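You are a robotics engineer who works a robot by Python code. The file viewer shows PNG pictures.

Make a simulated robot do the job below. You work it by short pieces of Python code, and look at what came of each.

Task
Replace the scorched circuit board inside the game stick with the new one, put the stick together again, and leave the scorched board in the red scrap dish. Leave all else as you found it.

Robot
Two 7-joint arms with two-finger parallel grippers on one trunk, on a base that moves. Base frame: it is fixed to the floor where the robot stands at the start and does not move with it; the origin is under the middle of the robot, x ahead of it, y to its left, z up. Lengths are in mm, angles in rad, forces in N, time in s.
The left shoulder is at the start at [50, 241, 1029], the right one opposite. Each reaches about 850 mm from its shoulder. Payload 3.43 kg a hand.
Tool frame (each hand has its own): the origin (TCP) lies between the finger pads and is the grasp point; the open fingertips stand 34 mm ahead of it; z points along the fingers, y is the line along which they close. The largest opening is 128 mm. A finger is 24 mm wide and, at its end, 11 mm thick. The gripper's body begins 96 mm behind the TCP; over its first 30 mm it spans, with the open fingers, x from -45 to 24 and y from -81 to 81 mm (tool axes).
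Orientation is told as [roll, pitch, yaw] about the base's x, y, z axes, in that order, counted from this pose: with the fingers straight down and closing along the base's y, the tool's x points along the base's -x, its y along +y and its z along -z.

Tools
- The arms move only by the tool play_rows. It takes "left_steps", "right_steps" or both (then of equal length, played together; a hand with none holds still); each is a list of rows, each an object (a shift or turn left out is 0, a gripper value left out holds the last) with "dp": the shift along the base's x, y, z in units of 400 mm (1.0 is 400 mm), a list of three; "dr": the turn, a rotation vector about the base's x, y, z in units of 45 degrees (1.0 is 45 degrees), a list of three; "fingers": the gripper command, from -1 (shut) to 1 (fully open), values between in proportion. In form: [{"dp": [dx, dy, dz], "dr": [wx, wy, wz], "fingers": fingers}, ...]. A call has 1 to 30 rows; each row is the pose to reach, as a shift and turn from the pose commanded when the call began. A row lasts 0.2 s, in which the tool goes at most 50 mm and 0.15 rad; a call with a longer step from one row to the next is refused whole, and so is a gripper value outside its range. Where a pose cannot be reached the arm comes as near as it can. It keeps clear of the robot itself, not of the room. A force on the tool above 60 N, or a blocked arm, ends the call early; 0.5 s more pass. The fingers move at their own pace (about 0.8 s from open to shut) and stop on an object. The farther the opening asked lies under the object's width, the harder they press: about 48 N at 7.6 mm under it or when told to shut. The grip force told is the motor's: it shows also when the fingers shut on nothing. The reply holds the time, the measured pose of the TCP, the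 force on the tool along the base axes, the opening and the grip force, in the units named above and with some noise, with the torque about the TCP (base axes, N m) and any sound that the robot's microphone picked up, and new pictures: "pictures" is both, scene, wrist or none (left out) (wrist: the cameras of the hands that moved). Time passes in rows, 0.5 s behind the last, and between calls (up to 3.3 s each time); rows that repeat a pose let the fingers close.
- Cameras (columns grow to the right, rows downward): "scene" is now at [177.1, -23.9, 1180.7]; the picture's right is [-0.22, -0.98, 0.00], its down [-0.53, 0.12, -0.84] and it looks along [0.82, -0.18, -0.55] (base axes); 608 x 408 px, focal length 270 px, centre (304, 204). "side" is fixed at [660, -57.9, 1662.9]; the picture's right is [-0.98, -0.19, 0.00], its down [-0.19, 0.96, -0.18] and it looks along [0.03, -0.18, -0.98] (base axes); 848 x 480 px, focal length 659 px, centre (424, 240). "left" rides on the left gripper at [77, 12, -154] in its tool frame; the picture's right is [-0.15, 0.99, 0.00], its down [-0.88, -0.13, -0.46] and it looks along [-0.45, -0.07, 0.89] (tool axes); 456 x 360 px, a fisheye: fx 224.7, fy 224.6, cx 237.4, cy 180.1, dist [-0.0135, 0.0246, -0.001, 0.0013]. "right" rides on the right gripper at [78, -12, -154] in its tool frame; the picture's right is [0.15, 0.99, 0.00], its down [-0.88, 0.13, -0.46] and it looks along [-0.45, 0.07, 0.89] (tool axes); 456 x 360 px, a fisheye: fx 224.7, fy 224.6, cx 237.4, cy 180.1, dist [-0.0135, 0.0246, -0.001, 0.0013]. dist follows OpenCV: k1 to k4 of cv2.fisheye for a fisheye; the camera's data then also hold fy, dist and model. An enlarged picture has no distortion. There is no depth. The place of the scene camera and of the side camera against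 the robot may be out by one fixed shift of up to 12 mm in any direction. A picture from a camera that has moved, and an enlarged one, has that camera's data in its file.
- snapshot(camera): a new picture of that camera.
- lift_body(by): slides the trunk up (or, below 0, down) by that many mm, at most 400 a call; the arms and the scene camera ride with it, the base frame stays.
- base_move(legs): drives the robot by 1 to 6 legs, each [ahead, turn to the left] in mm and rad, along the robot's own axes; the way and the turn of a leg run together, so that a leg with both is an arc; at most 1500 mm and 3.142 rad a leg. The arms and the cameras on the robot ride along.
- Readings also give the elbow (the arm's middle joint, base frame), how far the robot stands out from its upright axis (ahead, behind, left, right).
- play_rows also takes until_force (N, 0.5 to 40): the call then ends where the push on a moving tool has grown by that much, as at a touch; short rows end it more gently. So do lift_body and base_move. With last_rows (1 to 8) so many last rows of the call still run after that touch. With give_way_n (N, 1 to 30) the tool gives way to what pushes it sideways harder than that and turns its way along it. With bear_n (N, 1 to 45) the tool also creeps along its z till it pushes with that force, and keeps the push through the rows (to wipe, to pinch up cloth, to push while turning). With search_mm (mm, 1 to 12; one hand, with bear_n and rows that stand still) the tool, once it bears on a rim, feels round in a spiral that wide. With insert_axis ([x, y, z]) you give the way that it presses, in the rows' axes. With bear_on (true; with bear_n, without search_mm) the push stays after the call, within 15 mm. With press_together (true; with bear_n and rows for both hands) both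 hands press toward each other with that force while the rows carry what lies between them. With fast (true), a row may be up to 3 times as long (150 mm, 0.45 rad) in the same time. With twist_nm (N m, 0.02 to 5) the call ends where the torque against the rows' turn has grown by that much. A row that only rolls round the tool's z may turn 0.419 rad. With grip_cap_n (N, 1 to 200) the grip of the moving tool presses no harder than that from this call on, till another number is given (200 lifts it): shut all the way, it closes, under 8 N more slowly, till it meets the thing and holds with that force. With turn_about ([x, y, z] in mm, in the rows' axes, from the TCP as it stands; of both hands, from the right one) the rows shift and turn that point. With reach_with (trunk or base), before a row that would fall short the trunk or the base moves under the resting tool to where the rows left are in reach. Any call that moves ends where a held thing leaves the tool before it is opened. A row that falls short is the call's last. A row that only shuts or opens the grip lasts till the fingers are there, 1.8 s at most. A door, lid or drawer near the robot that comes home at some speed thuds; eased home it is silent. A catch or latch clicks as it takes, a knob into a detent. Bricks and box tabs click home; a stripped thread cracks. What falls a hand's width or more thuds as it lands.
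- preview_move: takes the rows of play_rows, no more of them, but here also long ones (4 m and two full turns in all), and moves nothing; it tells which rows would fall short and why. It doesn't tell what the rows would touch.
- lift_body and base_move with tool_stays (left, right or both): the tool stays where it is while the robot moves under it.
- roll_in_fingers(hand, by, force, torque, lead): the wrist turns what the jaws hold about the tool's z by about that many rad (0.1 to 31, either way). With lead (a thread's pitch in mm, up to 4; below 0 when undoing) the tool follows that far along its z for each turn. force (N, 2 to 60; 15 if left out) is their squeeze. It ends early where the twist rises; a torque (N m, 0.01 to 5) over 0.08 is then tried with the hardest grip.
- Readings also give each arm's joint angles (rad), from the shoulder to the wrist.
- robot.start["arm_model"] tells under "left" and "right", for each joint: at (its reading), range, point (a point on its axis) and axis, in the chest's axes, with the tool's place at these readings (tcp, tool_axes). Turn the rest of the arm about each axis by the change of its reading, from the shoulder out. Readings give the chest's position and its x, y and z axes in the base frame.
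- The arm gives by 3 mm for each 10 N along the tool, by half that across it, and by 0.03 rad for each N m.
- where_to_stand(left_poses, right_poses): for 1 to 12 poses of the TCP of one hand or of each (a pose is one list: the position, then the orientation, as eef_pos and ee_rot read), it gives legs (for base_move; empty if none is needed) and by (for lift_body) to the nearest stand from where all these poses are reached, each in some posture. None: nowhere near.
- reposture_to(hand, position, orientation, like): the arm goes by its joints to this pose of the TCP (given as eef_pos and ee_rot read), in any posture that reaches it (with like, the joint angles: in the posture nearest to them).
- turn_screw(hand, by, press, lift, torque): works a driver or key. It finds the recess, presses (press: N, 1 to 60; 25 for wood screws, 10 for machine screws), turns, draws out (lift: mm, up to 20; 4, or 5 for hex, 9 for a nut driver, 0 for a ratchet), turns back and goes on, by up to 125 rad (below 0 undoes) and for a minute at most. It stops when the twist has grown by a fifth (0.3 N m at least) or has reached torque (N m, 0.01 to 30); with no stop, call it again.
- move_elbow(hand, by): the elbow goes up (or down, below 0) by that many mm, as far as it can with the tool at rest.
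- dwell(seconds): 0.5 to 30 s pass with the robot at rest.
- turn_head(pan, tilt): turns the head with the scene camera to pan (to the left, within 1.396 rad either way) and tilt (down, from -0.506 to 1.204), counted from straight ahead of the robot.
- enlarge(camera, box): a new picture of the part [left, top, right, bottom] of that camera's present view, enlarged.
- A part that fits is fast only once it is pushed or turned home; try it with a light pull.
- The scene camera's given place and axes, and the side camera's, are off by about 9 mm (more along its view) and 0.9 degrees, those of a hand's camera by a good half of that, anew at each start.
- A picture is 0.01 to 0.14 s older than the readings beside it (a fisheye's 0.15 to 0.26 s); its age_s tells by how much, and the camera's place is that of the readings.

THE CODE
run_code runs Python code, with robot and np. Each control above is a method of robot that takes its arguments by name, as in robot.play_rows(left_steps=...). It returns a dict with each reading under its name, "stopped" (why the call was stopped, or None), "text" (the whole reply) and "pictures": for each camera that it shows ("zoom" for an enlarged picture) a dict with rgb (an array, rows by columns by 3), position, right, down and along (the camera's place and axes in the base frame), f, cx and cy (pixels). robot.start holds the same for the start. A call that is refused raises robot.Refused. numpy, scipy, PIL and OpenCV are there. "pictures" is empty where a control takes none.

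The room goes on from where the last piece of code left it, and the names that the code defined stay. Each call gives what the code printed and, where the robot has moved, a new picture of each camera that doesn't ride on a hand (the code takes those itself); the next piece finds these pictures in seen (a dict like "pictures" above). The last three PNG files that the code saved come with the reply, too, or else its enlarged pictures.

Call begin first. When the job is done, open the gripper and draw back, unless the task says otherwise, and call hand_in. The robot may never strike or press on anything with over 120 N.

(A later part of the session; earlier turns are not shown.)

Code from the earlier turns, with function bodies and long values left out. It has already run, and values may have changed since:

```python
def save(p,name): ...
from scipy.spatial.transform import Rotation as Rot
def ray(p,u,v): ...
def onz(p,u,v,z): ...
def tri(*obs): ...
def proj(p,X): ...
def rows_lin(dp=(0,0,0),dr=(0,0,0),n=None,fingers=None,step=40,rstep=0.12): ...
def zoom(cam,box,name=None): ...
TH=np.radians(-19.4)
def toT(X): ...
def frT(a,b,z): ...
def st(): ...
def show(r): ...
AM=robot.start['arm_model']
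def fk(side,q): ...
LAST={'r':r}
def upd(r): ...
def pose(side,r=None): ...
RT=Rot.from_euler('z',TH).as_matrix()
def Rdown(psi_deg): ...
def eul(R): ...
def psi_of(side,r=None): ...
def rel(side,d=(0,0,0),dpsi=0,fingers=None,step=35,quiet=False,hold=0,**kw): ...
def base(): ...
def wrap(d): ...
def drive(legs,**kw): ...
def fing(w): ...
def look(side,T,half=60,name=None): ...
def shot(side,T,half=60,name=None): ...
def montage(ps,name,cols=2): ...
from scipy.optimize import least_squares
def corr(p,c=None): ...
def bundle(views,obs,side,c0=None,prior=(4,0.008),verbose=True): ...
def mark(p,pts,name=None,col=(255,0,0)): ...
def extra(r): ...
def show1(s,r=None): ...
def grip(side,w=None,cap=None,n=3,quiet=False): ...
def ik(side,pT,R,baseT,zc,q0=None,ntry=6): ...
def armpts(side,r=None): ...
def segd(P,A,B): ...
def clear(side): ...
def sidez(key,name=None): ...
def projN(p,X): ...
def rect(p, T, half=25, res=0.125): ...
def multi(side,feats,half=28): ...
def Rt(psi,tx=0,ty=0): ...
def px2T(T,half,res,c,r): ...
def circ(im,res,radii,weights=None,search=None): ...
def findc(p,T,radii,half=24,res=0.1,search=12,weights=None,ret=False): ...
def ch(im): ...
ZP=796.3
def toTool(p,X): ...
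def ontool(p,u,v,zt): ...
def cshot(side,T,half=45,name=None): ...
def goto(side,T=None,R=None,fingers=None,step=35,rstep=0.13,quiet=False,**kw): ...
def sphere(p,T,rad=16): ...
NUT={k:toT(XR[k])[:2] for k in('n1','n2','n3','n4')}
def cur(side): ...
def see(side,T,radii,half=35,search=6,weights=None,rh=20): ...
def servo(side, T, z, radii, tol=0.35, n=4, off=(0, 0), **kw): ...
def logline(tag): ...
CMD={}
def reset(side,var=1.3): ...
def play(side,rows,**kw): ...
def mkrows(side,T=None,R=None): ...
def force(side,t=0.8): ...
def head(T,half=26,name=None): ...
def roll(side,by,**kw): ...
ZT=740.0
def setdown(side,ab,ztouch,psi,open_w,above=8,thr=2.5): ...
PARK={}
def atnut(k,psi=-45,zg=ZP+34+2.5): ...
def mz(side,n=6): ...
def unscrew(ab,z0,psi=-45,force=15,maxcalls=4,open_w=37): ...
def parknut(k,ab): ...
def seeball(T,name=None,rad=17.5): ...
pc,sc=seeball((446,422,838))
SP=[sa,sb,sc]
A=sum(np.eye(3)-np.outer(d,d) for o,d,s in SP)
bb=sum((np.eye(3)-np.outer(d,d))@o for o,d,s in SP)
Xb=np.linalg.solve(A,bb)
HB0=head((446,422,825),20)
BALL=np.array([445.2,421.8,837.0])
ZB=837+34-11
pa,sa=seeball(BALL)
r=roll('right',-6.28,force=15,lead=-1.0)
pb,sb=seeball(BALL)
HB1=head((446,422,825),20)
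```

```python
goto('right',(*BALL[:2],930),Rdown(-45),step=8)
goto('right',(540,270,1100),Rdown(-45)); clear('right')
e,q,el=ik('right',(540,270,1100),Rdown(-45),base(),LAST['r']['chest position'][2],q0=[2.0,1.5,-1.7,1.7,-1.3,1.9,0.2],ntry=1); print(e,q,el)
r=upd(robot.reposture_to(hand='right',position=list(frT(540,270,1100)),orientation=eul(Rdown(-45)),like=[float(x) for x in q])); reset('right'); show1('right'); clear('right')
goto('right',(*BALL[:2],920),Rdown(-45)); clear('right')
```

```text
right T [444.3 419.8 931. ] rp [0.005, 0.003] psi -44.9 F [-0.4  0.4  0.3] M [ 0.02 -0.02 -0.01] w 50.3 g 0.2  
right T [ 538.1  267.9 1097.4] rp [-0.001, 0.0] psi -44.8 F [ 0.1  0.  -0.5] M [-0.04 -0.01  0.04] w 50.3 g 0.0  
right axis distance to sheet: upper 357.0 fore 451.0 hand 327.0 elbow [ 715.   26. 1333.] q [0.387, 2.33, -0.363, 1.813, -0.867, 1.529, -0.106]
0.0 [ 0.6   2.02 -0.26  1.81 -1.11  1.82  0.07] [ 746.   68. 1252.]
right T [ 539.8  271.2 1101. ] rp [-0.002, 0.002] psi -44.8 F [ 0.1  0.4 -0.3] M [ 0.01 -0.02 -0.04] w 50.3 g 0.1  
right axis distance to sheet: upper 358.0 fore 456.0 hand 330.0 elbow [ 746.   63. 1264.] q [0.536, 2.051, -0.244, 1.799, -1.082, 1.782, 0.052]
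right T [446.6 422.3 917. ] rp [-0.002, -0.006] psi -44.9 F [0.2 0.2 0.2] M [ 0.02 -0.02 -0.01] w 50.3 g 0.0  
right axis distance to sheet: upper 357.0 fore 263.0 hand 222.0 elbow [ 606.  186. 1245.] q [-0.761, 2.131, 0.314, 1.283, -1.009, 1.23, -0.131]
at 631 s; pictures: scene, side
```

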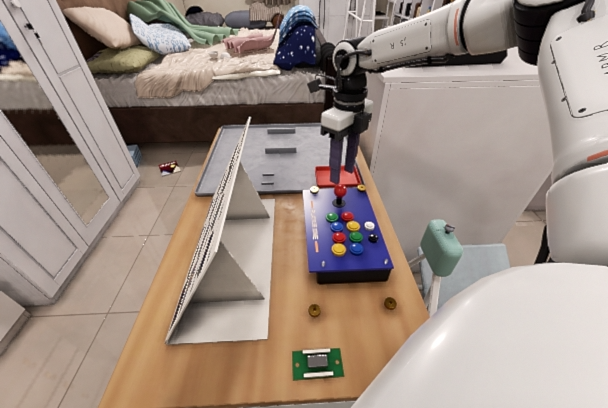

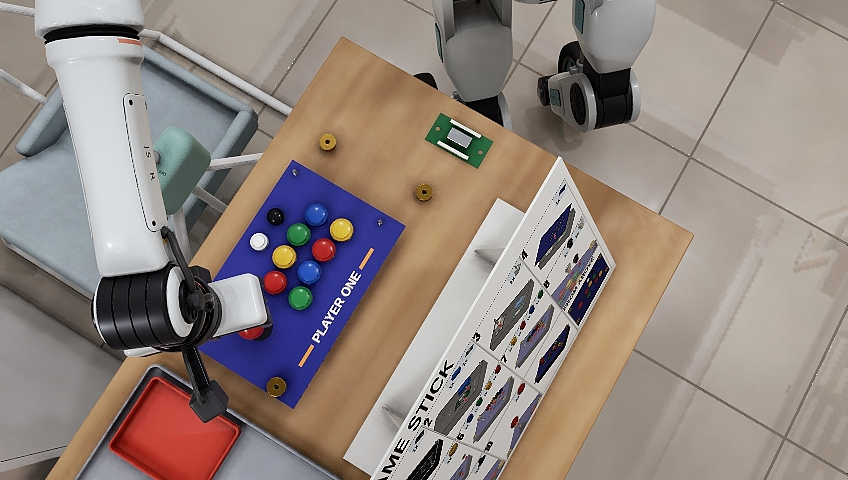

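```python
def ikn(side,pT,R,q0,baseT=None,zc=None,w=3):
    a,b,h=baseT or base(); zc=zc or LAST['r']['chest position'][2]
    C=Rot.from_euler('z',TH+np.radians(h)).as_matrix(); c=frT(a,b,zc)
    p=C.T@(frT(*pT)-c); Rc=C.T@R; rg=np.array(AM[side]['range']); q0=np.array(q0,float)
    def f(q):
        pp,RR,_=fk(side,q); return np.r_[pp-p,200*Rot.from_matrix(RR@Rc.T).as_rotvec(),w*(q-q0)*[1,.2,1,.2,.2,.2,0.01]]
    s=least_squares(f,q0,bounds=(rg[:,0],rg[:,1])); pts=fk(side,s.x)[2]
    return np.linalg.norm(s.fun[:6]).round(1),s.x.round(3),toT(C@pts[3]+c).round(0)
goto('right',(490,390,1050),Rdown(-45))
e,q,el=ikn('right',(490,390,1050),Rdown(-45),[1.8,1.2,-1.5,1.4,-1.2,1.8,0.0]); print(e,q,el)
r=upd(robot.reposture_to(hand='right',position=list(frT(490,390,1050)),orientation=eul(Rdown(-45)),like=[float(x) for x in q])); reset('right'); show1('right'); clear('right')
goto('right',(*BALL[:2],920),Rdown(-45)); clear('right')
```

```text
right T [ 490.7  388.  1050.2] rp [-0.003, 0.001] psi -45.4 F [-0.4  0.1 -0.7] M [ 0.    0.02 -0.02] w 50.3 g 0.0  
0.0 [ 1.873  1.36  -1.445  1.384 -1.587  1.997 -0.013] [ 666.  180. 1162.]
right T [ 489.6  390.  1050.3] rp [0.002, 0.002] psi -44.9 F [0.9 0.7 0. ] M [ 0.02 -0.02  0.  ] w 50.3 g 0.0  
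right axis distance to sheet: upper 359.0 fore 383.0 hand 271.0 elbow [ 667.  180. 1162.] q [1.785, 1.349, -1.356, 1.377, -1.609, 1.993, -0.014]
right T [447.1 422.6 921.5] rp [-0.001, -0.006] psi -45.0 F [-0.5 -0.7  0. ] M [0. 0. 0.] w 50.3 g 0.0  
right axis distance to sheet: upper 357.0 fore 268.0 hand 225.0 elbow [ 640.  196. 1136.] q [1.517, 1.26, -1.438, 1.285, -1.609, 1.648, -0.017]
at 638 s; pictures: scene, side
```

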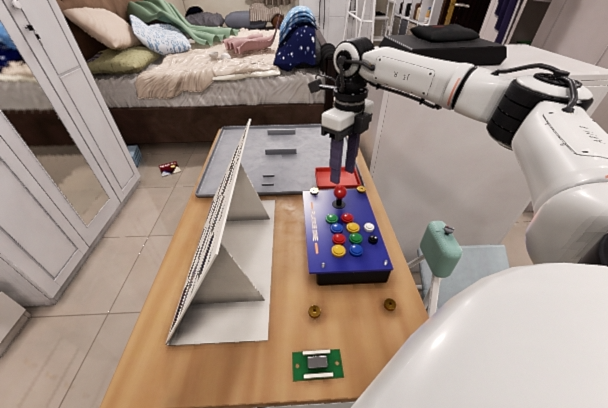

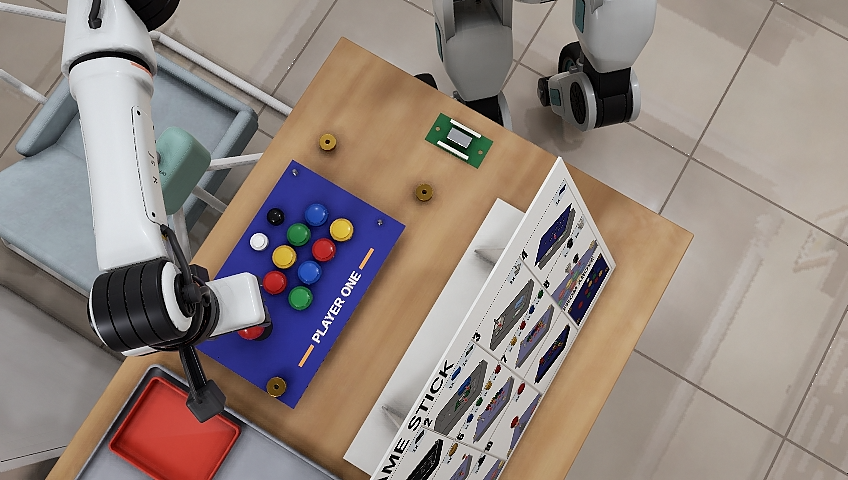

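```python
goto('right',(*BALL[:2],897),Rdown(-45),step=6)
pa,sa=seeball(BALL+[0,0,1])
goto('right',(*BALL[:2],ZB+1),Rdown(-45),step=4)
pa,sa=seeball(BALL+[0,0,1])
r=unscrew(BALL[:2],ZB+1)
HB1=head((446,422,825),20)
pb=cshot('right',BALL+[0,0,8],40)
montage([pa,pb,HB0,HB1],'a.png',2)
```

```text
right T [444.4 422.1 896.5] rp [-0.001, -0.004] psi -45.0 F [ 0.3  0.2 -0.8] M [-0.01  0.01 -0.02] w 50.3 g 0.0  
ball by size [447.  421.6 835.3] by height [446.2 422.2 838. ] tool [-0.9  0.9 58.8] radius 17.28
right T [444.6 421.1 861.3] rp [0.0, -0.001] psi -44.9 F [-0.4  0.2  0.1] M [-0.01  0.04  0.  ] w 50.3 g 0.1  
ball by size [447.5 421.2 836. ] by height [446.7 421.7 838. ] tool [-1.1  2.1 23.4] radius 17.31
right T [445.1 422.  865.7] rp [-0.002, 0.006] psi 94.5 F [ 0.5  0.1 -0.3] M [ 0.   -0.01  0.  ] w 50.3 g 0.0  fingers rolled: -14.992 | strokes: 6
right T [446.7 421.7 873. ] rp [0.01, -0.002] psi 105.5 F [-0.6  0.2 -0.4] M [ 0.   -0.04  0.02] w 33.3 g 13.5 STOP:it has come off its thread and is still held fingers rolled: -12.043 | strokes: 5 | stopped: it has come off its thread and is still held
total turns -4.3028807894318
at 765 s; pictures: scene, side, a.png
```

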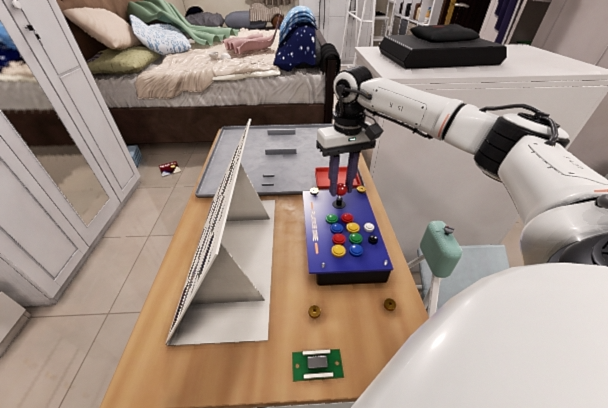

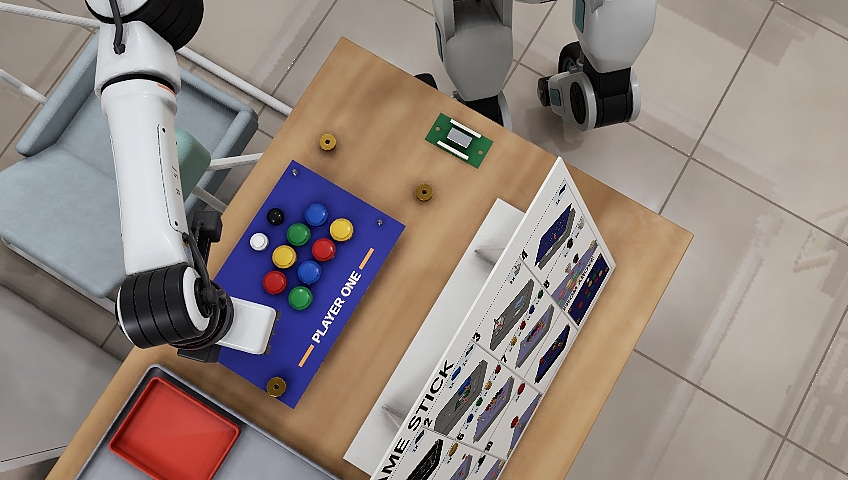

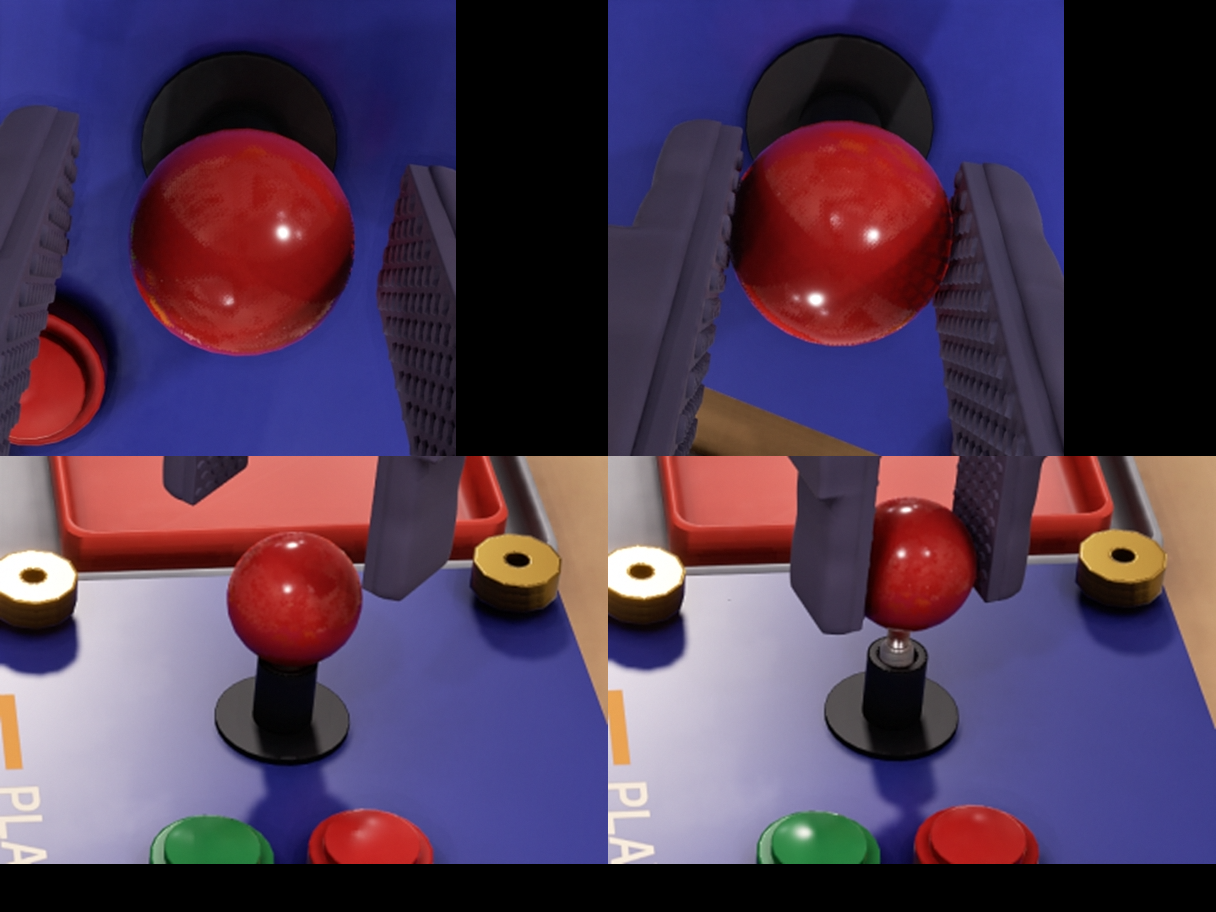

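```python
rel('right',(0,0,30),step=4)
p=cshot('right',cur('right')-[0,0,24],40); o,d,s=sphere(p,cur('right')-[0,0,24]); print('ball in tool',toTool(p,o+d*17.3/s))
goto('right',(440,330,1000),Rdown(90),step=25)
print(robot.preview_move(right_steps=rows_lin(RT@np.array([-20,0,100]),RT@np.array([0,np.radians(85),0])))['text'])
goto('right',(420,330,1100),Rt(90,0,85),step=20,rstep=0.1); clear('right')
r=upd(robot.turn_head(pan=-0.9,tilt=0.45))
tp,R=pose('right'); head(toT(tp+R@[0,0,24]),17,'a.png')
u,v=proj(seen['side'],tp+R@[0,0,24]); zoom('side',[u-71,v-40,u+71,v+40],'b.png');
```

```text
right T [445.9 421.3 903.1] rp [0.01, -0.002] psi 105.5 F [ 0.2 -0.2 -0.4] M [0.01 0.01 0.01] w 33.2 g 28.7  
ball in tool [ 0.033 -0.347 27.103]
right T [ 441.1  328.  1000.1] rp [0.002, -0.001] psi 90.1 F [ 1.1 -1.2 -1. ] M [-0.04  0.02  0.04] w 33.2 g 28.4  
every row is in reach
right T [ 419.6  329.2 1098.9] rp [1.483, 0.002] psi 89.9 F [0.4 0.1 0.3] M [ 0.02 -0.    0.02] w 33.2 g 28.3  
right axis distance to sheet: upper 359.0 fore 446.0 hand 216.0 elbow [ 779.   57. 1102.] q [1.944, 1.929, -1.868, 1.658, -0.258, 1.089, -3.019]
at 774 s; pictures: scene, side, a.png, b.png
```

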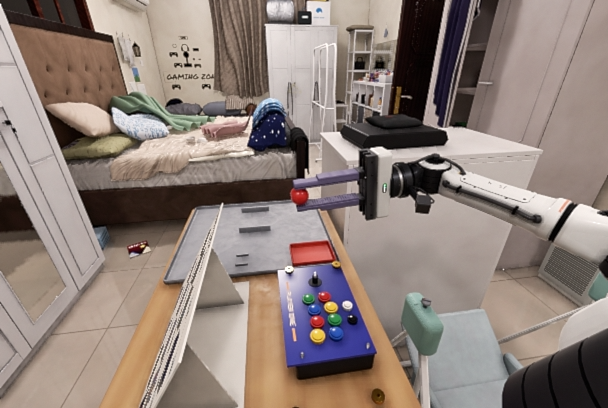

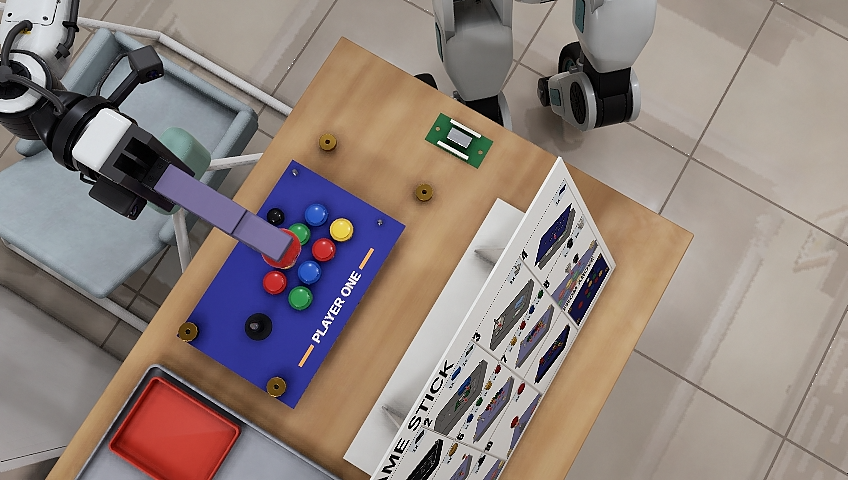

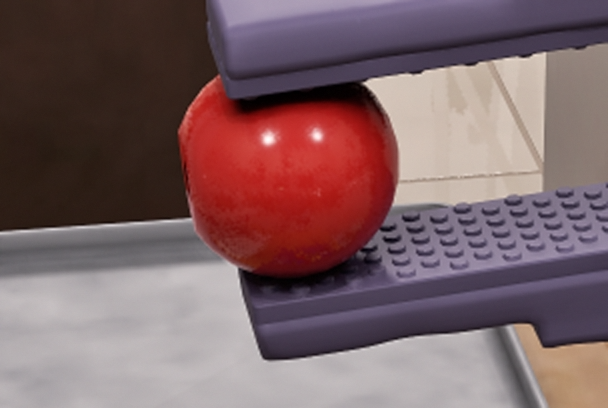

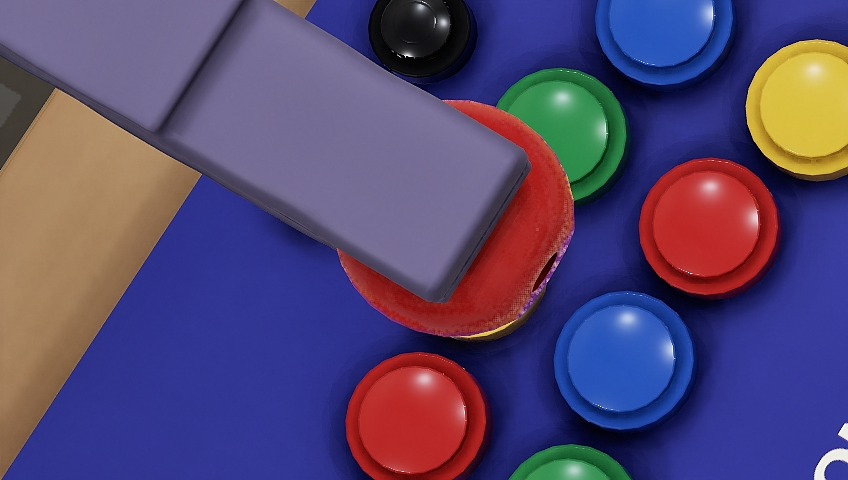

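```python
goto('right',(440,330,1000),Rdown(90),step=20,rstep=0.1)
r=upd(robot.turn_head(pan=-0.8,tilt=0.75))
p=cshot('right',cur('right')-[0,0,26],40); o,d,s=sphere(p,cur('right')-[0,0,26]); print('ball in tool',toTool(p,o+d*17.3/s))
goto('right',(445,142,900),Rdown(90),step=25); clear('right')
goto('right',(445,142,800),Rdown(90),step=15)
goto('right',(445,142,791),Rdown(90),step=4)
r=rel('right',(0,0,-14),step=1.0,until_force=2.0); clear('right')
HB=head((445,142,757),25,'a.png')
```

```text
right T [438.3 331.1 998.6] rp [-0.001, -0.001] psi 90.0 F [ 0.5  0.4 -0.4] M [ 0.03 -0.01  0.04] w 33.2 g 28.6  
ball in tool [ 0.206 -2.681 26.033]
right T [444.7 140.5 898.8] rp [0.001, -0.003] psi 90.0 F [ 0.   0.5 -0.9] M [-0.01 -0.03  0.02] w 33.2 g 28.3  
right axis distance to sheet: upper 358.0 fore 254.0 hand 221.0 elbow [ 743.  115. 1140.] q [1.461, 1.686, -1.468, 2.485, -1.571, 1.553, -1.595]
right T [444.1 142.1 801.3] rp [0.001, 0.0] psi 90.1 F [ 0.1 -0.4 -1. ] M [-0.02 -0.02 -0.03] w 33.2 g 28.3  
right T [443.5 142.1 791.2] rp [0.003, 0.0] psi 90.1 F [ 0.4 -0.3 -0.2] M [ 0.   -0.01 -0.01] w 33.2 g 28.5  
right T [445.3 142.1 782.2] rp [0.003, 0.0] psi 90.1 F [-0.  -0.2  0.9] M [-0.03  0.01 -0.04] w 33.2 g 28.0 STOP:stopped in row 13 (right hand): the force on the tool changed by as much as was asked; the commanded pose now  
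right axis distance to sheet: upper 358.0 fore 224.0 hand 224.0 elbow [ 725.  134. 1129.] q [1.176, 1.592, -1.698, 2.381, -1.96, 1.211, -1.538]
at 787 s; pictures: scene, side, a.png
```

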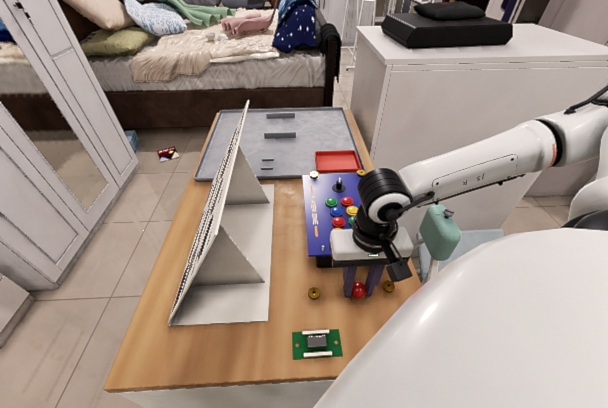

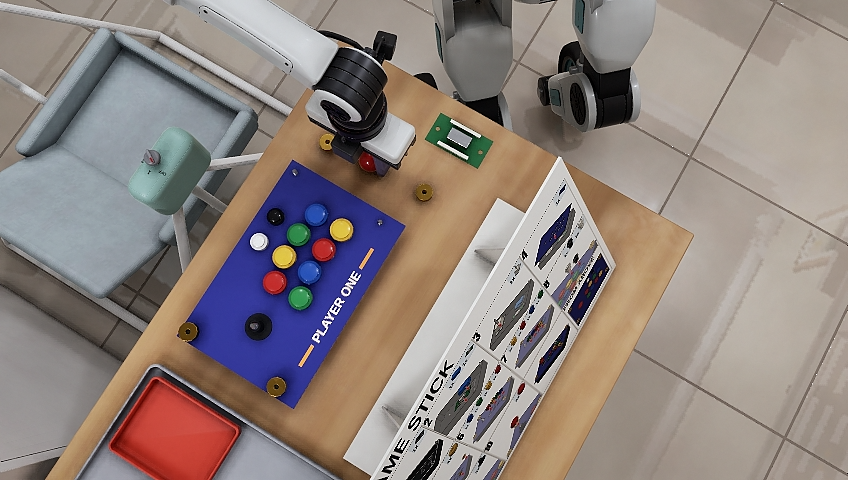

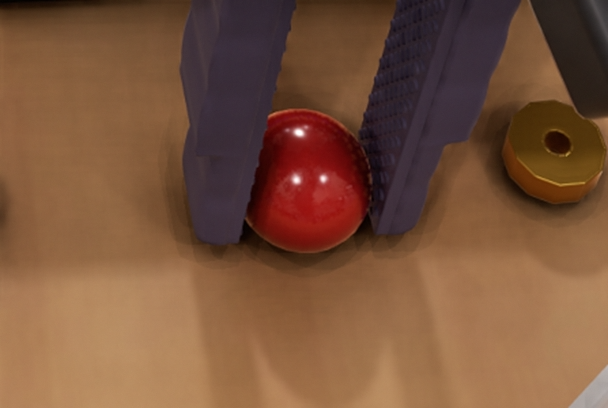

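```python
grip('right',40)
pa,sa=seeball((447,142,756))
upd(robot.dwell(seconds=2))
pb,sb=seeball((447,142,756))
grip('right',47)
rel('right',(0,0,35),step=4)
pc,sc=seeball((447,142,756))
montage([pa,pb,pc],'a.png',3)
```

```text
right T [444.8 143.8 781. ] rp [0.003, 0.0] psi 90.1 F [ 0.3 -0.2  0.6] M [ 0.01  0.   -0.02] w 39.8 g 0.1  
ball by size [443.9 142.6 754.7] by height [444. 142. 756.] tool [ 1.8  0.7 25. ] radius 17.37
ball by size [443.9 142.6 754.8] by height [444. 142. 756.] tool [ 1.8  0.9 25. ] radius 17.38
right T [444.9 143.8 781. ] rp [0.003, 0.0] psi 90.1 F [0.2 0.3 0.3] M [-0.04 -0.01  0.03] w 47.2 g 0.1  
right T [445.9 143.3 816.2] rp [0.004, -0.001] psi 90.1 F [0.2 0.1 0.6] M [ 0.01  0.01 -0.01] w 47.2 g 0.1  
ball by size [445.3 142.7 752.9] by height [445.5 141.5 756. ] tool [ 1.6  0.3 59.9] radius 17.25
at 795 s; pictures: scene, side, a.png
```

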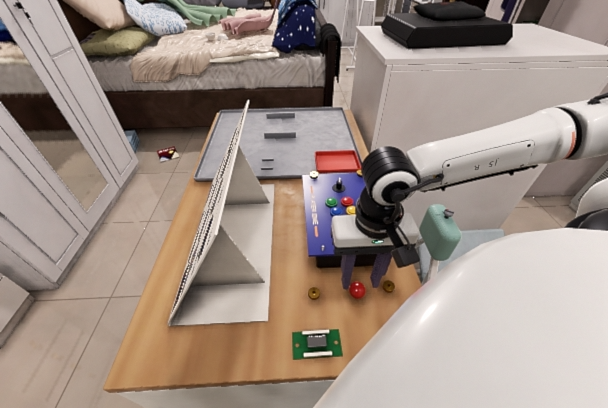

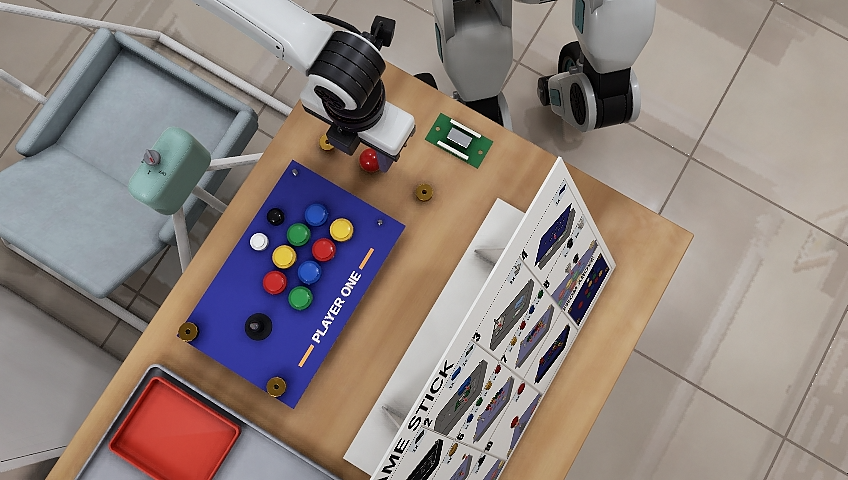

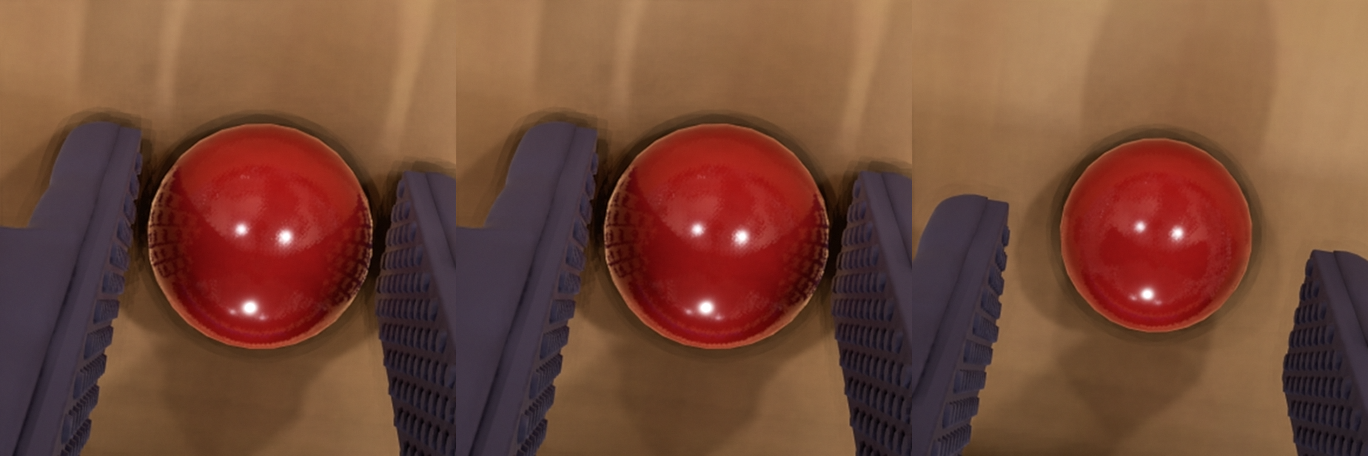

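```python
PARK['ball']=np.array([444.8,141.8,756])
goto('right',(445,150,900),Rdown(90),fingers=fing(32),quiet=True)
goto('right',(445.5,421.5,885),Rdown(90)); clear('right')
pa=cshot('right',(445.5,421.5,810),28)
Xa,s,ia=findc(pa,(445.5,421.5,798),(17,),half=25,search=4); print('disc',Xa,s)
goto('right',(445.5,421.5,885),Rdown(-90))
pb=cshot('right',(445.5,421.5,810),28)
Xb_,s,ib=findc(pb,(445.5,421.5,798),(17,),half=25,search=4); print('disc',Xb_,s)
HC=head((446,422,812),17)
montage([pa,pb,ia,ib,HC],'a.png',3); COV0=(pa,pb)
```

```text
(cmd reset [ 3.2 -1.1 -3.9] )
right T [448.7 420.4 881.1] rp [0.001, 0.01] psi 90.2 F [-0.8 -1.   0.1] M [ 0.02  0.02 -0.01] w 32.3 g 0.0  
right axis distance to sheet: upper 357.0 fore 249.0 hand 226.0 elbow [ 641.  192. 1120.] q [1.351, 1.26, -1.349, 1.286, -1.632, 1.571, -2.377]
disc [445.95 419.85 798.  ] 0.4833148121833801
(cmd reset [-2.1  2.4  4.3] )
right T [445.6 421.  884.7] rp [-0.004, -0.001] psi -90.0 F [ 0.5  0.2 -0.6] M [-0.03 -0.01 -0.03] w 32.3 g 0.0  
disc [445.75 422.65 798.  ] 0.48685988783836365
at 804 s; pictures: scene, side, a.png
```

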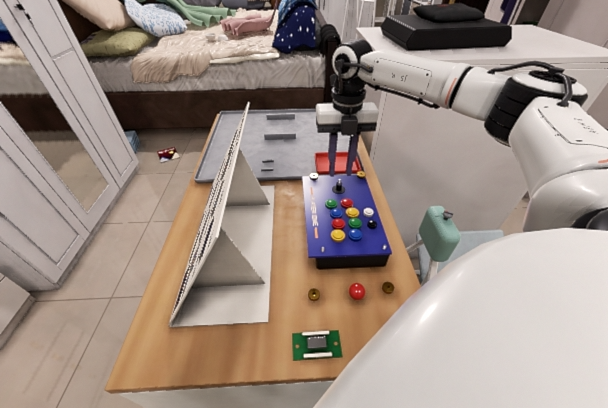

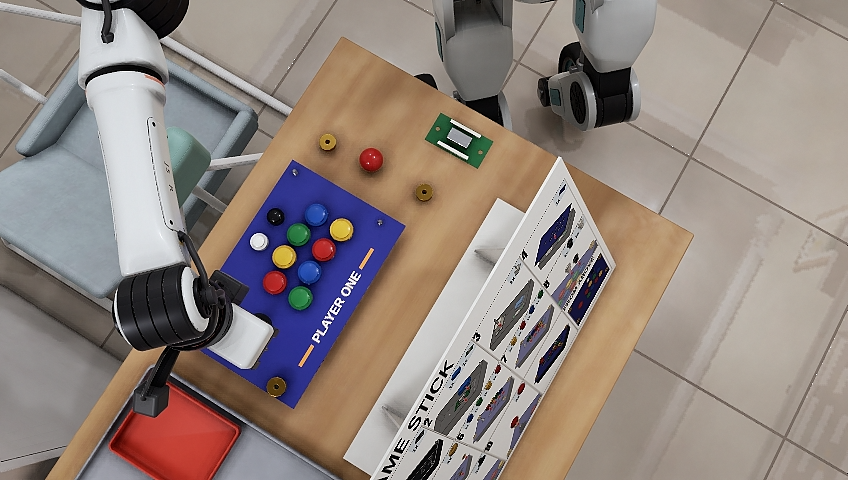

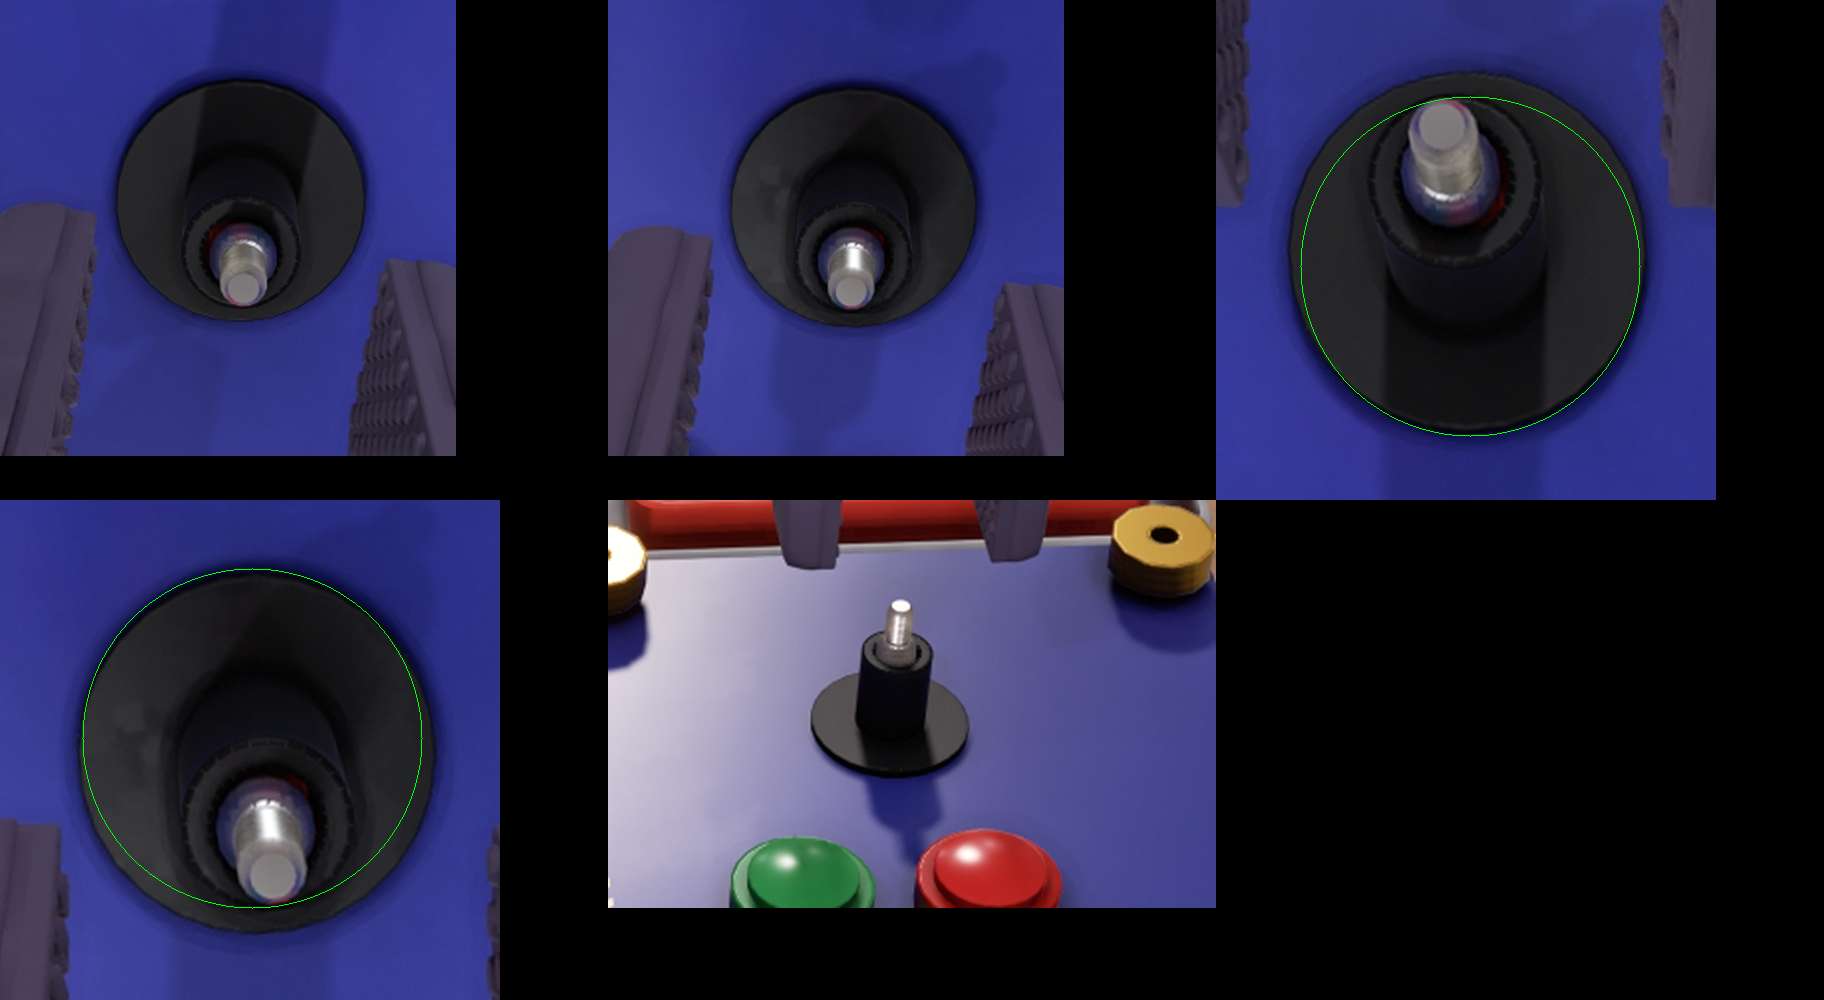

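```python
Xs,e=tri((pa,244,288),(pb,243,291)); print('stud top',toT(Xs),e)
Xv,e=tri((pa,241,254),(pb,245,257)); print('sleeve top',toT(Xv),e)
SHAFT=toT(Xs)
goto('right',(445.5,421.5,885),Rdown(90),quiet=True)
goto('right',(445.5,421.5,860),Rdown(90),step=6)
goto('right',(445.5,421.5,837),Rdown(90),step=4)
X,t,s,im,p=see('right',(445.5,421.5,798),(17.8,),rh=25,search=4); print(X,t)
grip('right',None,12)
r=rel('right',(0,0,42),step=2,until_force=4)
p2=cshot('right',cur('right')-[0,0,34],35); HC=head((446,422,825),22)
montage([im,p,p2,HC],'a.png',2)
```

```text
stud top [445.579 421.301 831.064] [0.2, 0.2]
sleeve top [445.851 421.402 818.443] [0.2, 0.2]
right T [445.8 420.8 861.6] rp [-0.003, 0.0] psi 90.0 F [-1.3  0.1  0.5] M [-0.01 -0.03 -0.02] w 32.3 g 0.0  
right T [447.5 421.  835.5] rp [0.006, 0.002] psi 90.0 F [ 0.1 -0.1 -0.2] M [-0.01  0.01  0.02] w 32.3 g 0.1  
[446.45 422.15 798.  ] [-1.166  0.556 37.602]
right T [447.1 421.  835.6] rp [0.006, 0.002] psi 90.0 F [ 1.2 -0.2 -0.6] M [-0.02  0.    0.04] w 14.9 g 12.4  
right T [446.6 422.3 879.6] rp [0.006, 0.0] psi 90.0 F [-0.1 -1.   0.3] M [ 0.02 -0.02  0.  ] w 14.9 g 13.7
at 821 s; pictures: scene, side, a.png
```

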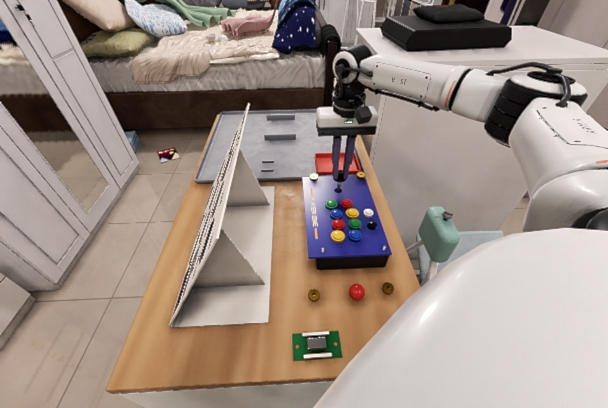

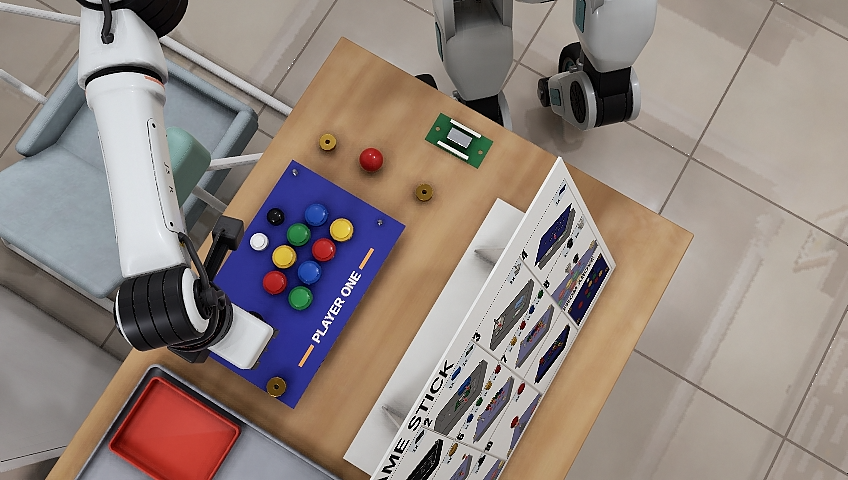

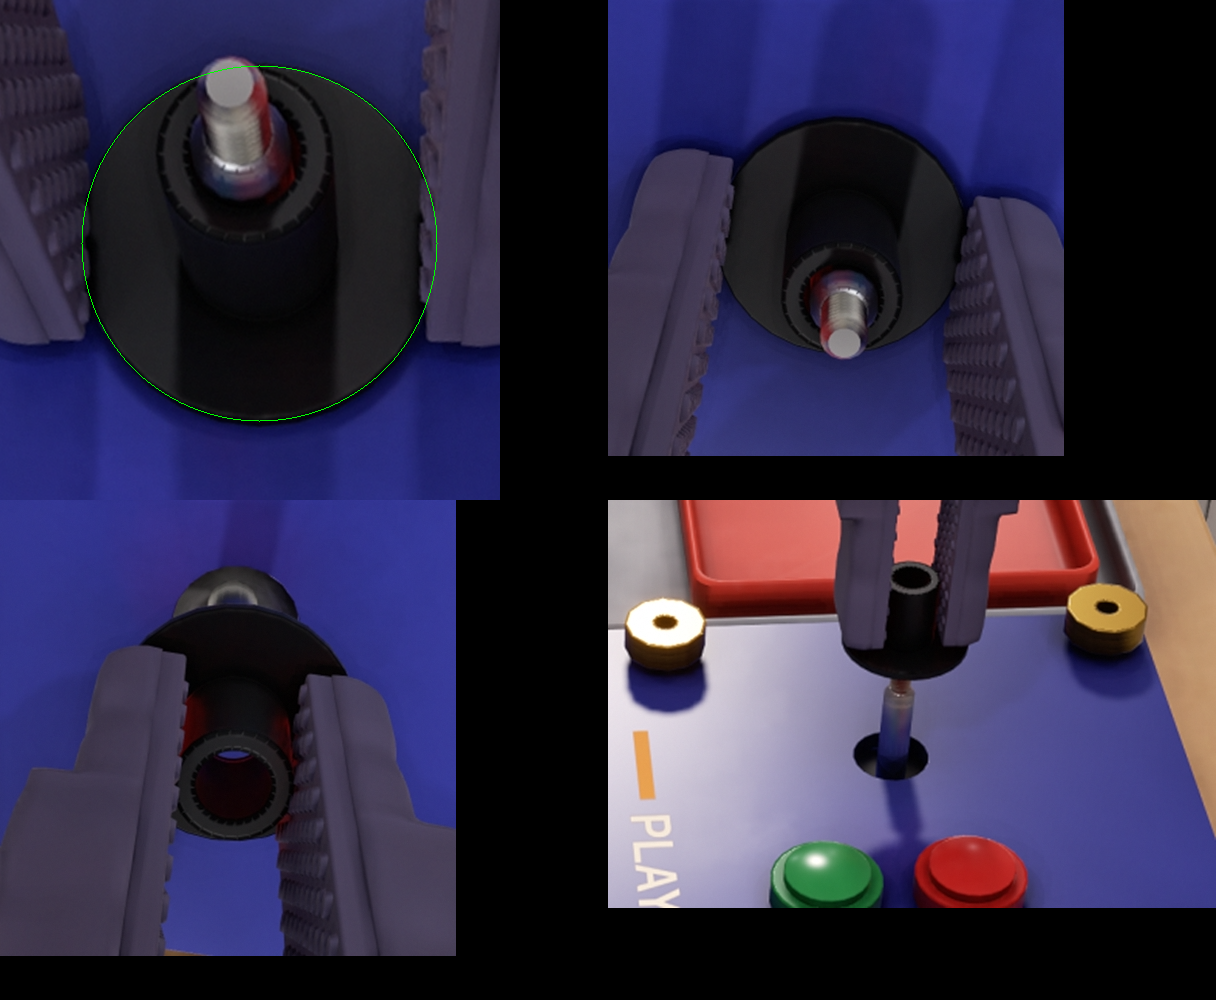

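```python
rel('right',(0,0,25),step=10,quiet=True)
goto('right',(403,97,900),Rdown(90),step=25); clear('right')
at=setdown('right',(403,97),ZT+39.3,90,30,thr=2.0); clear('right')
X,t,s,im,p=see('right',(403,97,742),(17.8,),rh=25,search=5); print(X,t); PARK['cover']=X
goto('right',(403,110,910),Rdown(90),step=25,quiet=True)
goto('right',(470,330,910),Rdown(45),fingers=fing(37),quiet=True)
p2=atnut('n4'); clear('right')
montage([im,p,p2],'a.png',3)
```

```text
right T [404.2 117.8 898.7] rp [-0.004, 0.004] psi 89.9 F [ 0.3 -0.3 -0.1] M [-0.04 -0.   -0.02] w 14.9 g 13.8  right hand out of reach, approached as far as the arm can: row 14 (row 14: joint 4 at its end (1 is at the shoulder); short by 20.0 mm and 0.0 rad)
right axis distance to sheet: upper 360.0 fore 219.0 hand 182.0 elbow [ 702.  155. 1136.] q [1.211, 1.494, -1.243, 2.51, -1.607, 1.578, -1.384]
right T [403.   97.4 780.2] rp [0.004, -0.002] psi 90.0 F [-0.2 -0.5  0. ] M [0.01 0.01 0.02] w 14.9 g 13.3 STOP:stopped in row 10 (right hand): the force on the tool changed by as much as was asked; the commanded pose now  
right axis distance to sheet: upper 360.0 fore 184.0 hand 182.0 elbow [ 690.  162. 1109.] q [0.948, 1.421, -1.421, 2.489, -2.007, 1.363, -1.288]
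[404.05  98.15 742.  ] [ 0.836 -0.462 60.696]
n4 seen [517.596 471.705 808.3  ] [ 2.202 -2.591 43.206] 1.28
right T [519.  470.7 834. ] rp [-0.002, -0.002] psi -44.7 F [ 1.3  0.3 -0.6] M [-0.01  0.03  0.01] w 37.1 g 0.1  
n4 seen [517.796 472.105 808.3  ] [ 1.802  0.409 25.795] 1.26
right axis distance to sheet: upper 356.0 fore 303.0 hand 297.0 elbow [ 632.  194. 1094.] q [1.077, 1.197, -1.072, 0.942, -1.73, 1.499, -0.335]
at 844 s; pictures: scene, side, a.png
```

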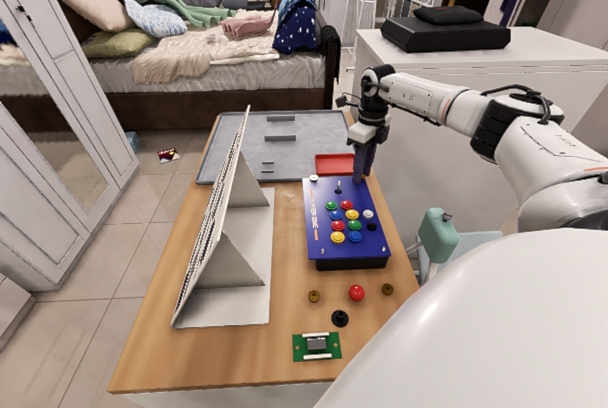

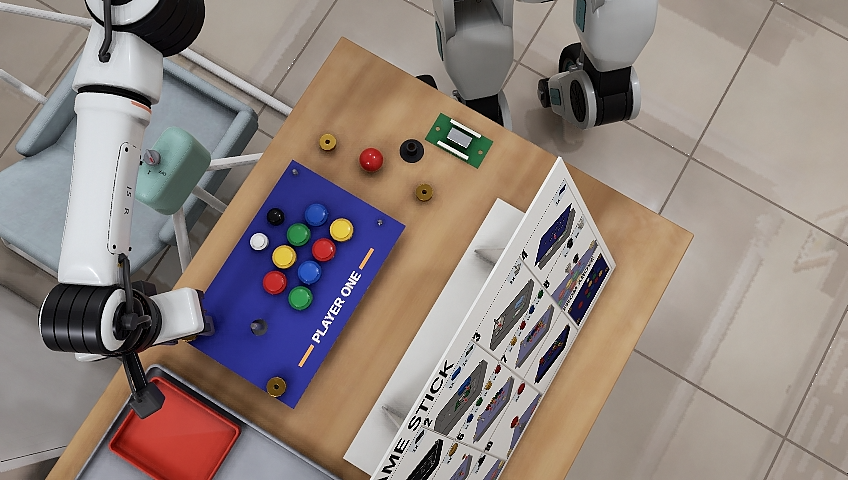

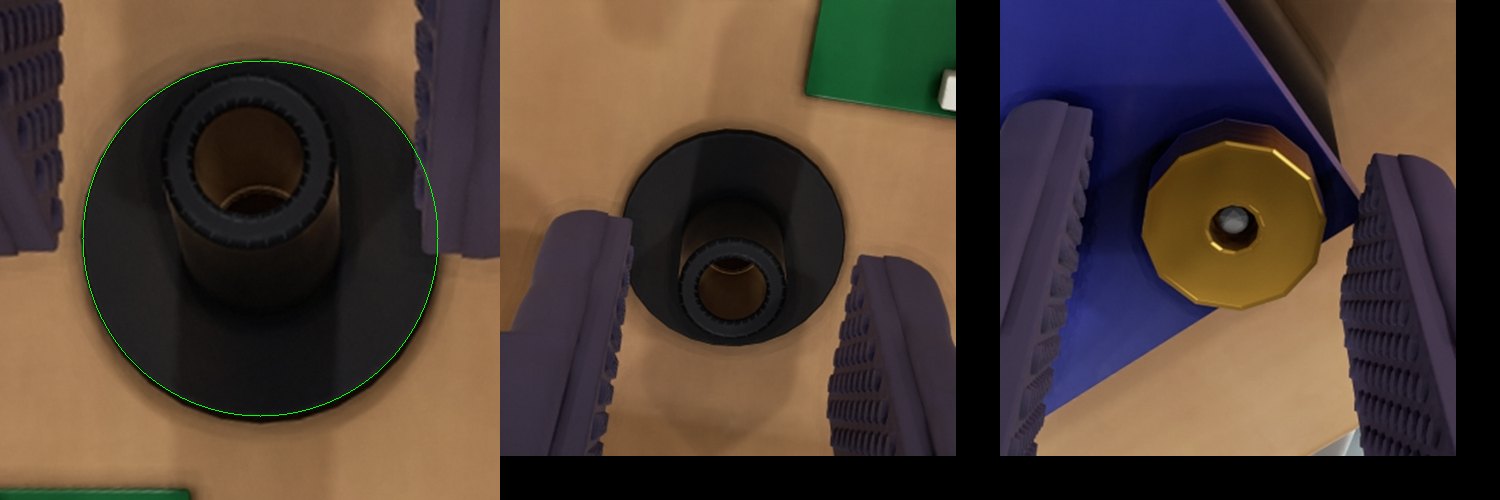

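```python
NUT['n4']=np.array([518.3,471.9])
goto('right',(*NUT['n4'],ZP+34+2.5),Rdown(-45))
r=unscrew(NUT['n4'],ZP+34+2.5)
if r['stopped'] and 'come off' in r['stopped']:
    rel('right',(0,0,30),step=5)
    goto('right',(*NUT['n4'],900),Rdown(90),step=20,quiet=True)
    goto('right',(345,120,890),Rdown(90),step=25,quiet=True); clear('right')
    at=setdown('right',(343,102),ZT+34+3,90,38); clear('right')
    X,t,s,im,p3=see('right',(343,102,ZT+12),(11.9,3.4)); print(X,t); PARK['n4']=X
    goto('right',(345,120,900),Rdown(90),step=25,quiet=True); save(p3,'a.png')
```

```text
right T [517.3 471.4 833.4] rp [-0.004, -0.002] psi -44.7 F [-0.5  0.2  0.2] M [-0.02  0.02  0.02] w 37.1 g 0.2  
right T [519.7 472.2 835. ] rp [0.008, -0.003] psi 85.8 F [ 0.1  0.3 -0.1] M [0. 0. 0.] w 37.7 g 0.1  fingers rolled: -14.835 | strokes: 6
right T [518.4 472.3 841. ] rp [0.005, 0.005] psi 85.4 F [ 1.1 -0.4  0.3] M [-0.02  0.    0.  ] w 24.0 g 12.6 STOP:it has come off its thread and is still held fingers rolled: -11.694 | strokes: 5 | stopped: it has come off its thread and is still held
total turns -4.222346013051091
right T [516.8 472.2 873.3] rp [0.003, 0.005] psi 85.4 F [-0.4  0.8 -0.4] M [-0.02 -0.03 -0.03] w 24.0 g 12.9  
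right axis distance to sheet: upper 354.0 fore 167.0 hand 122.0 elbow [ 633.  192. 1084.] q [1.002, 1.192, -1.031, 2.395, -1.705, 1.721, -1.253]
right T [343.1 102.6 777.3] rp [0.002, 0.0] psi 90.2 F [-0.2 -0.3  0. ] M [ 0.   -0.01  0.03] w 24.0 g 12.3 STOP:stopped in row 11 (right hand): the force on the tool changed by as much as was asked; the commanded pose now  
right axis distance to sheet: upper 353.0 fore 125.0 hand 123.0 elbow [ 635.  182. 1051.] q [0.792, 1.154, -1.178, 2.356, -2.014, 1.545, -1.251]
[343.95 101.85 752.  ] [ 0.618  1.53  47.2  ]
at 974 s; pictures: scene, side, a.png
```

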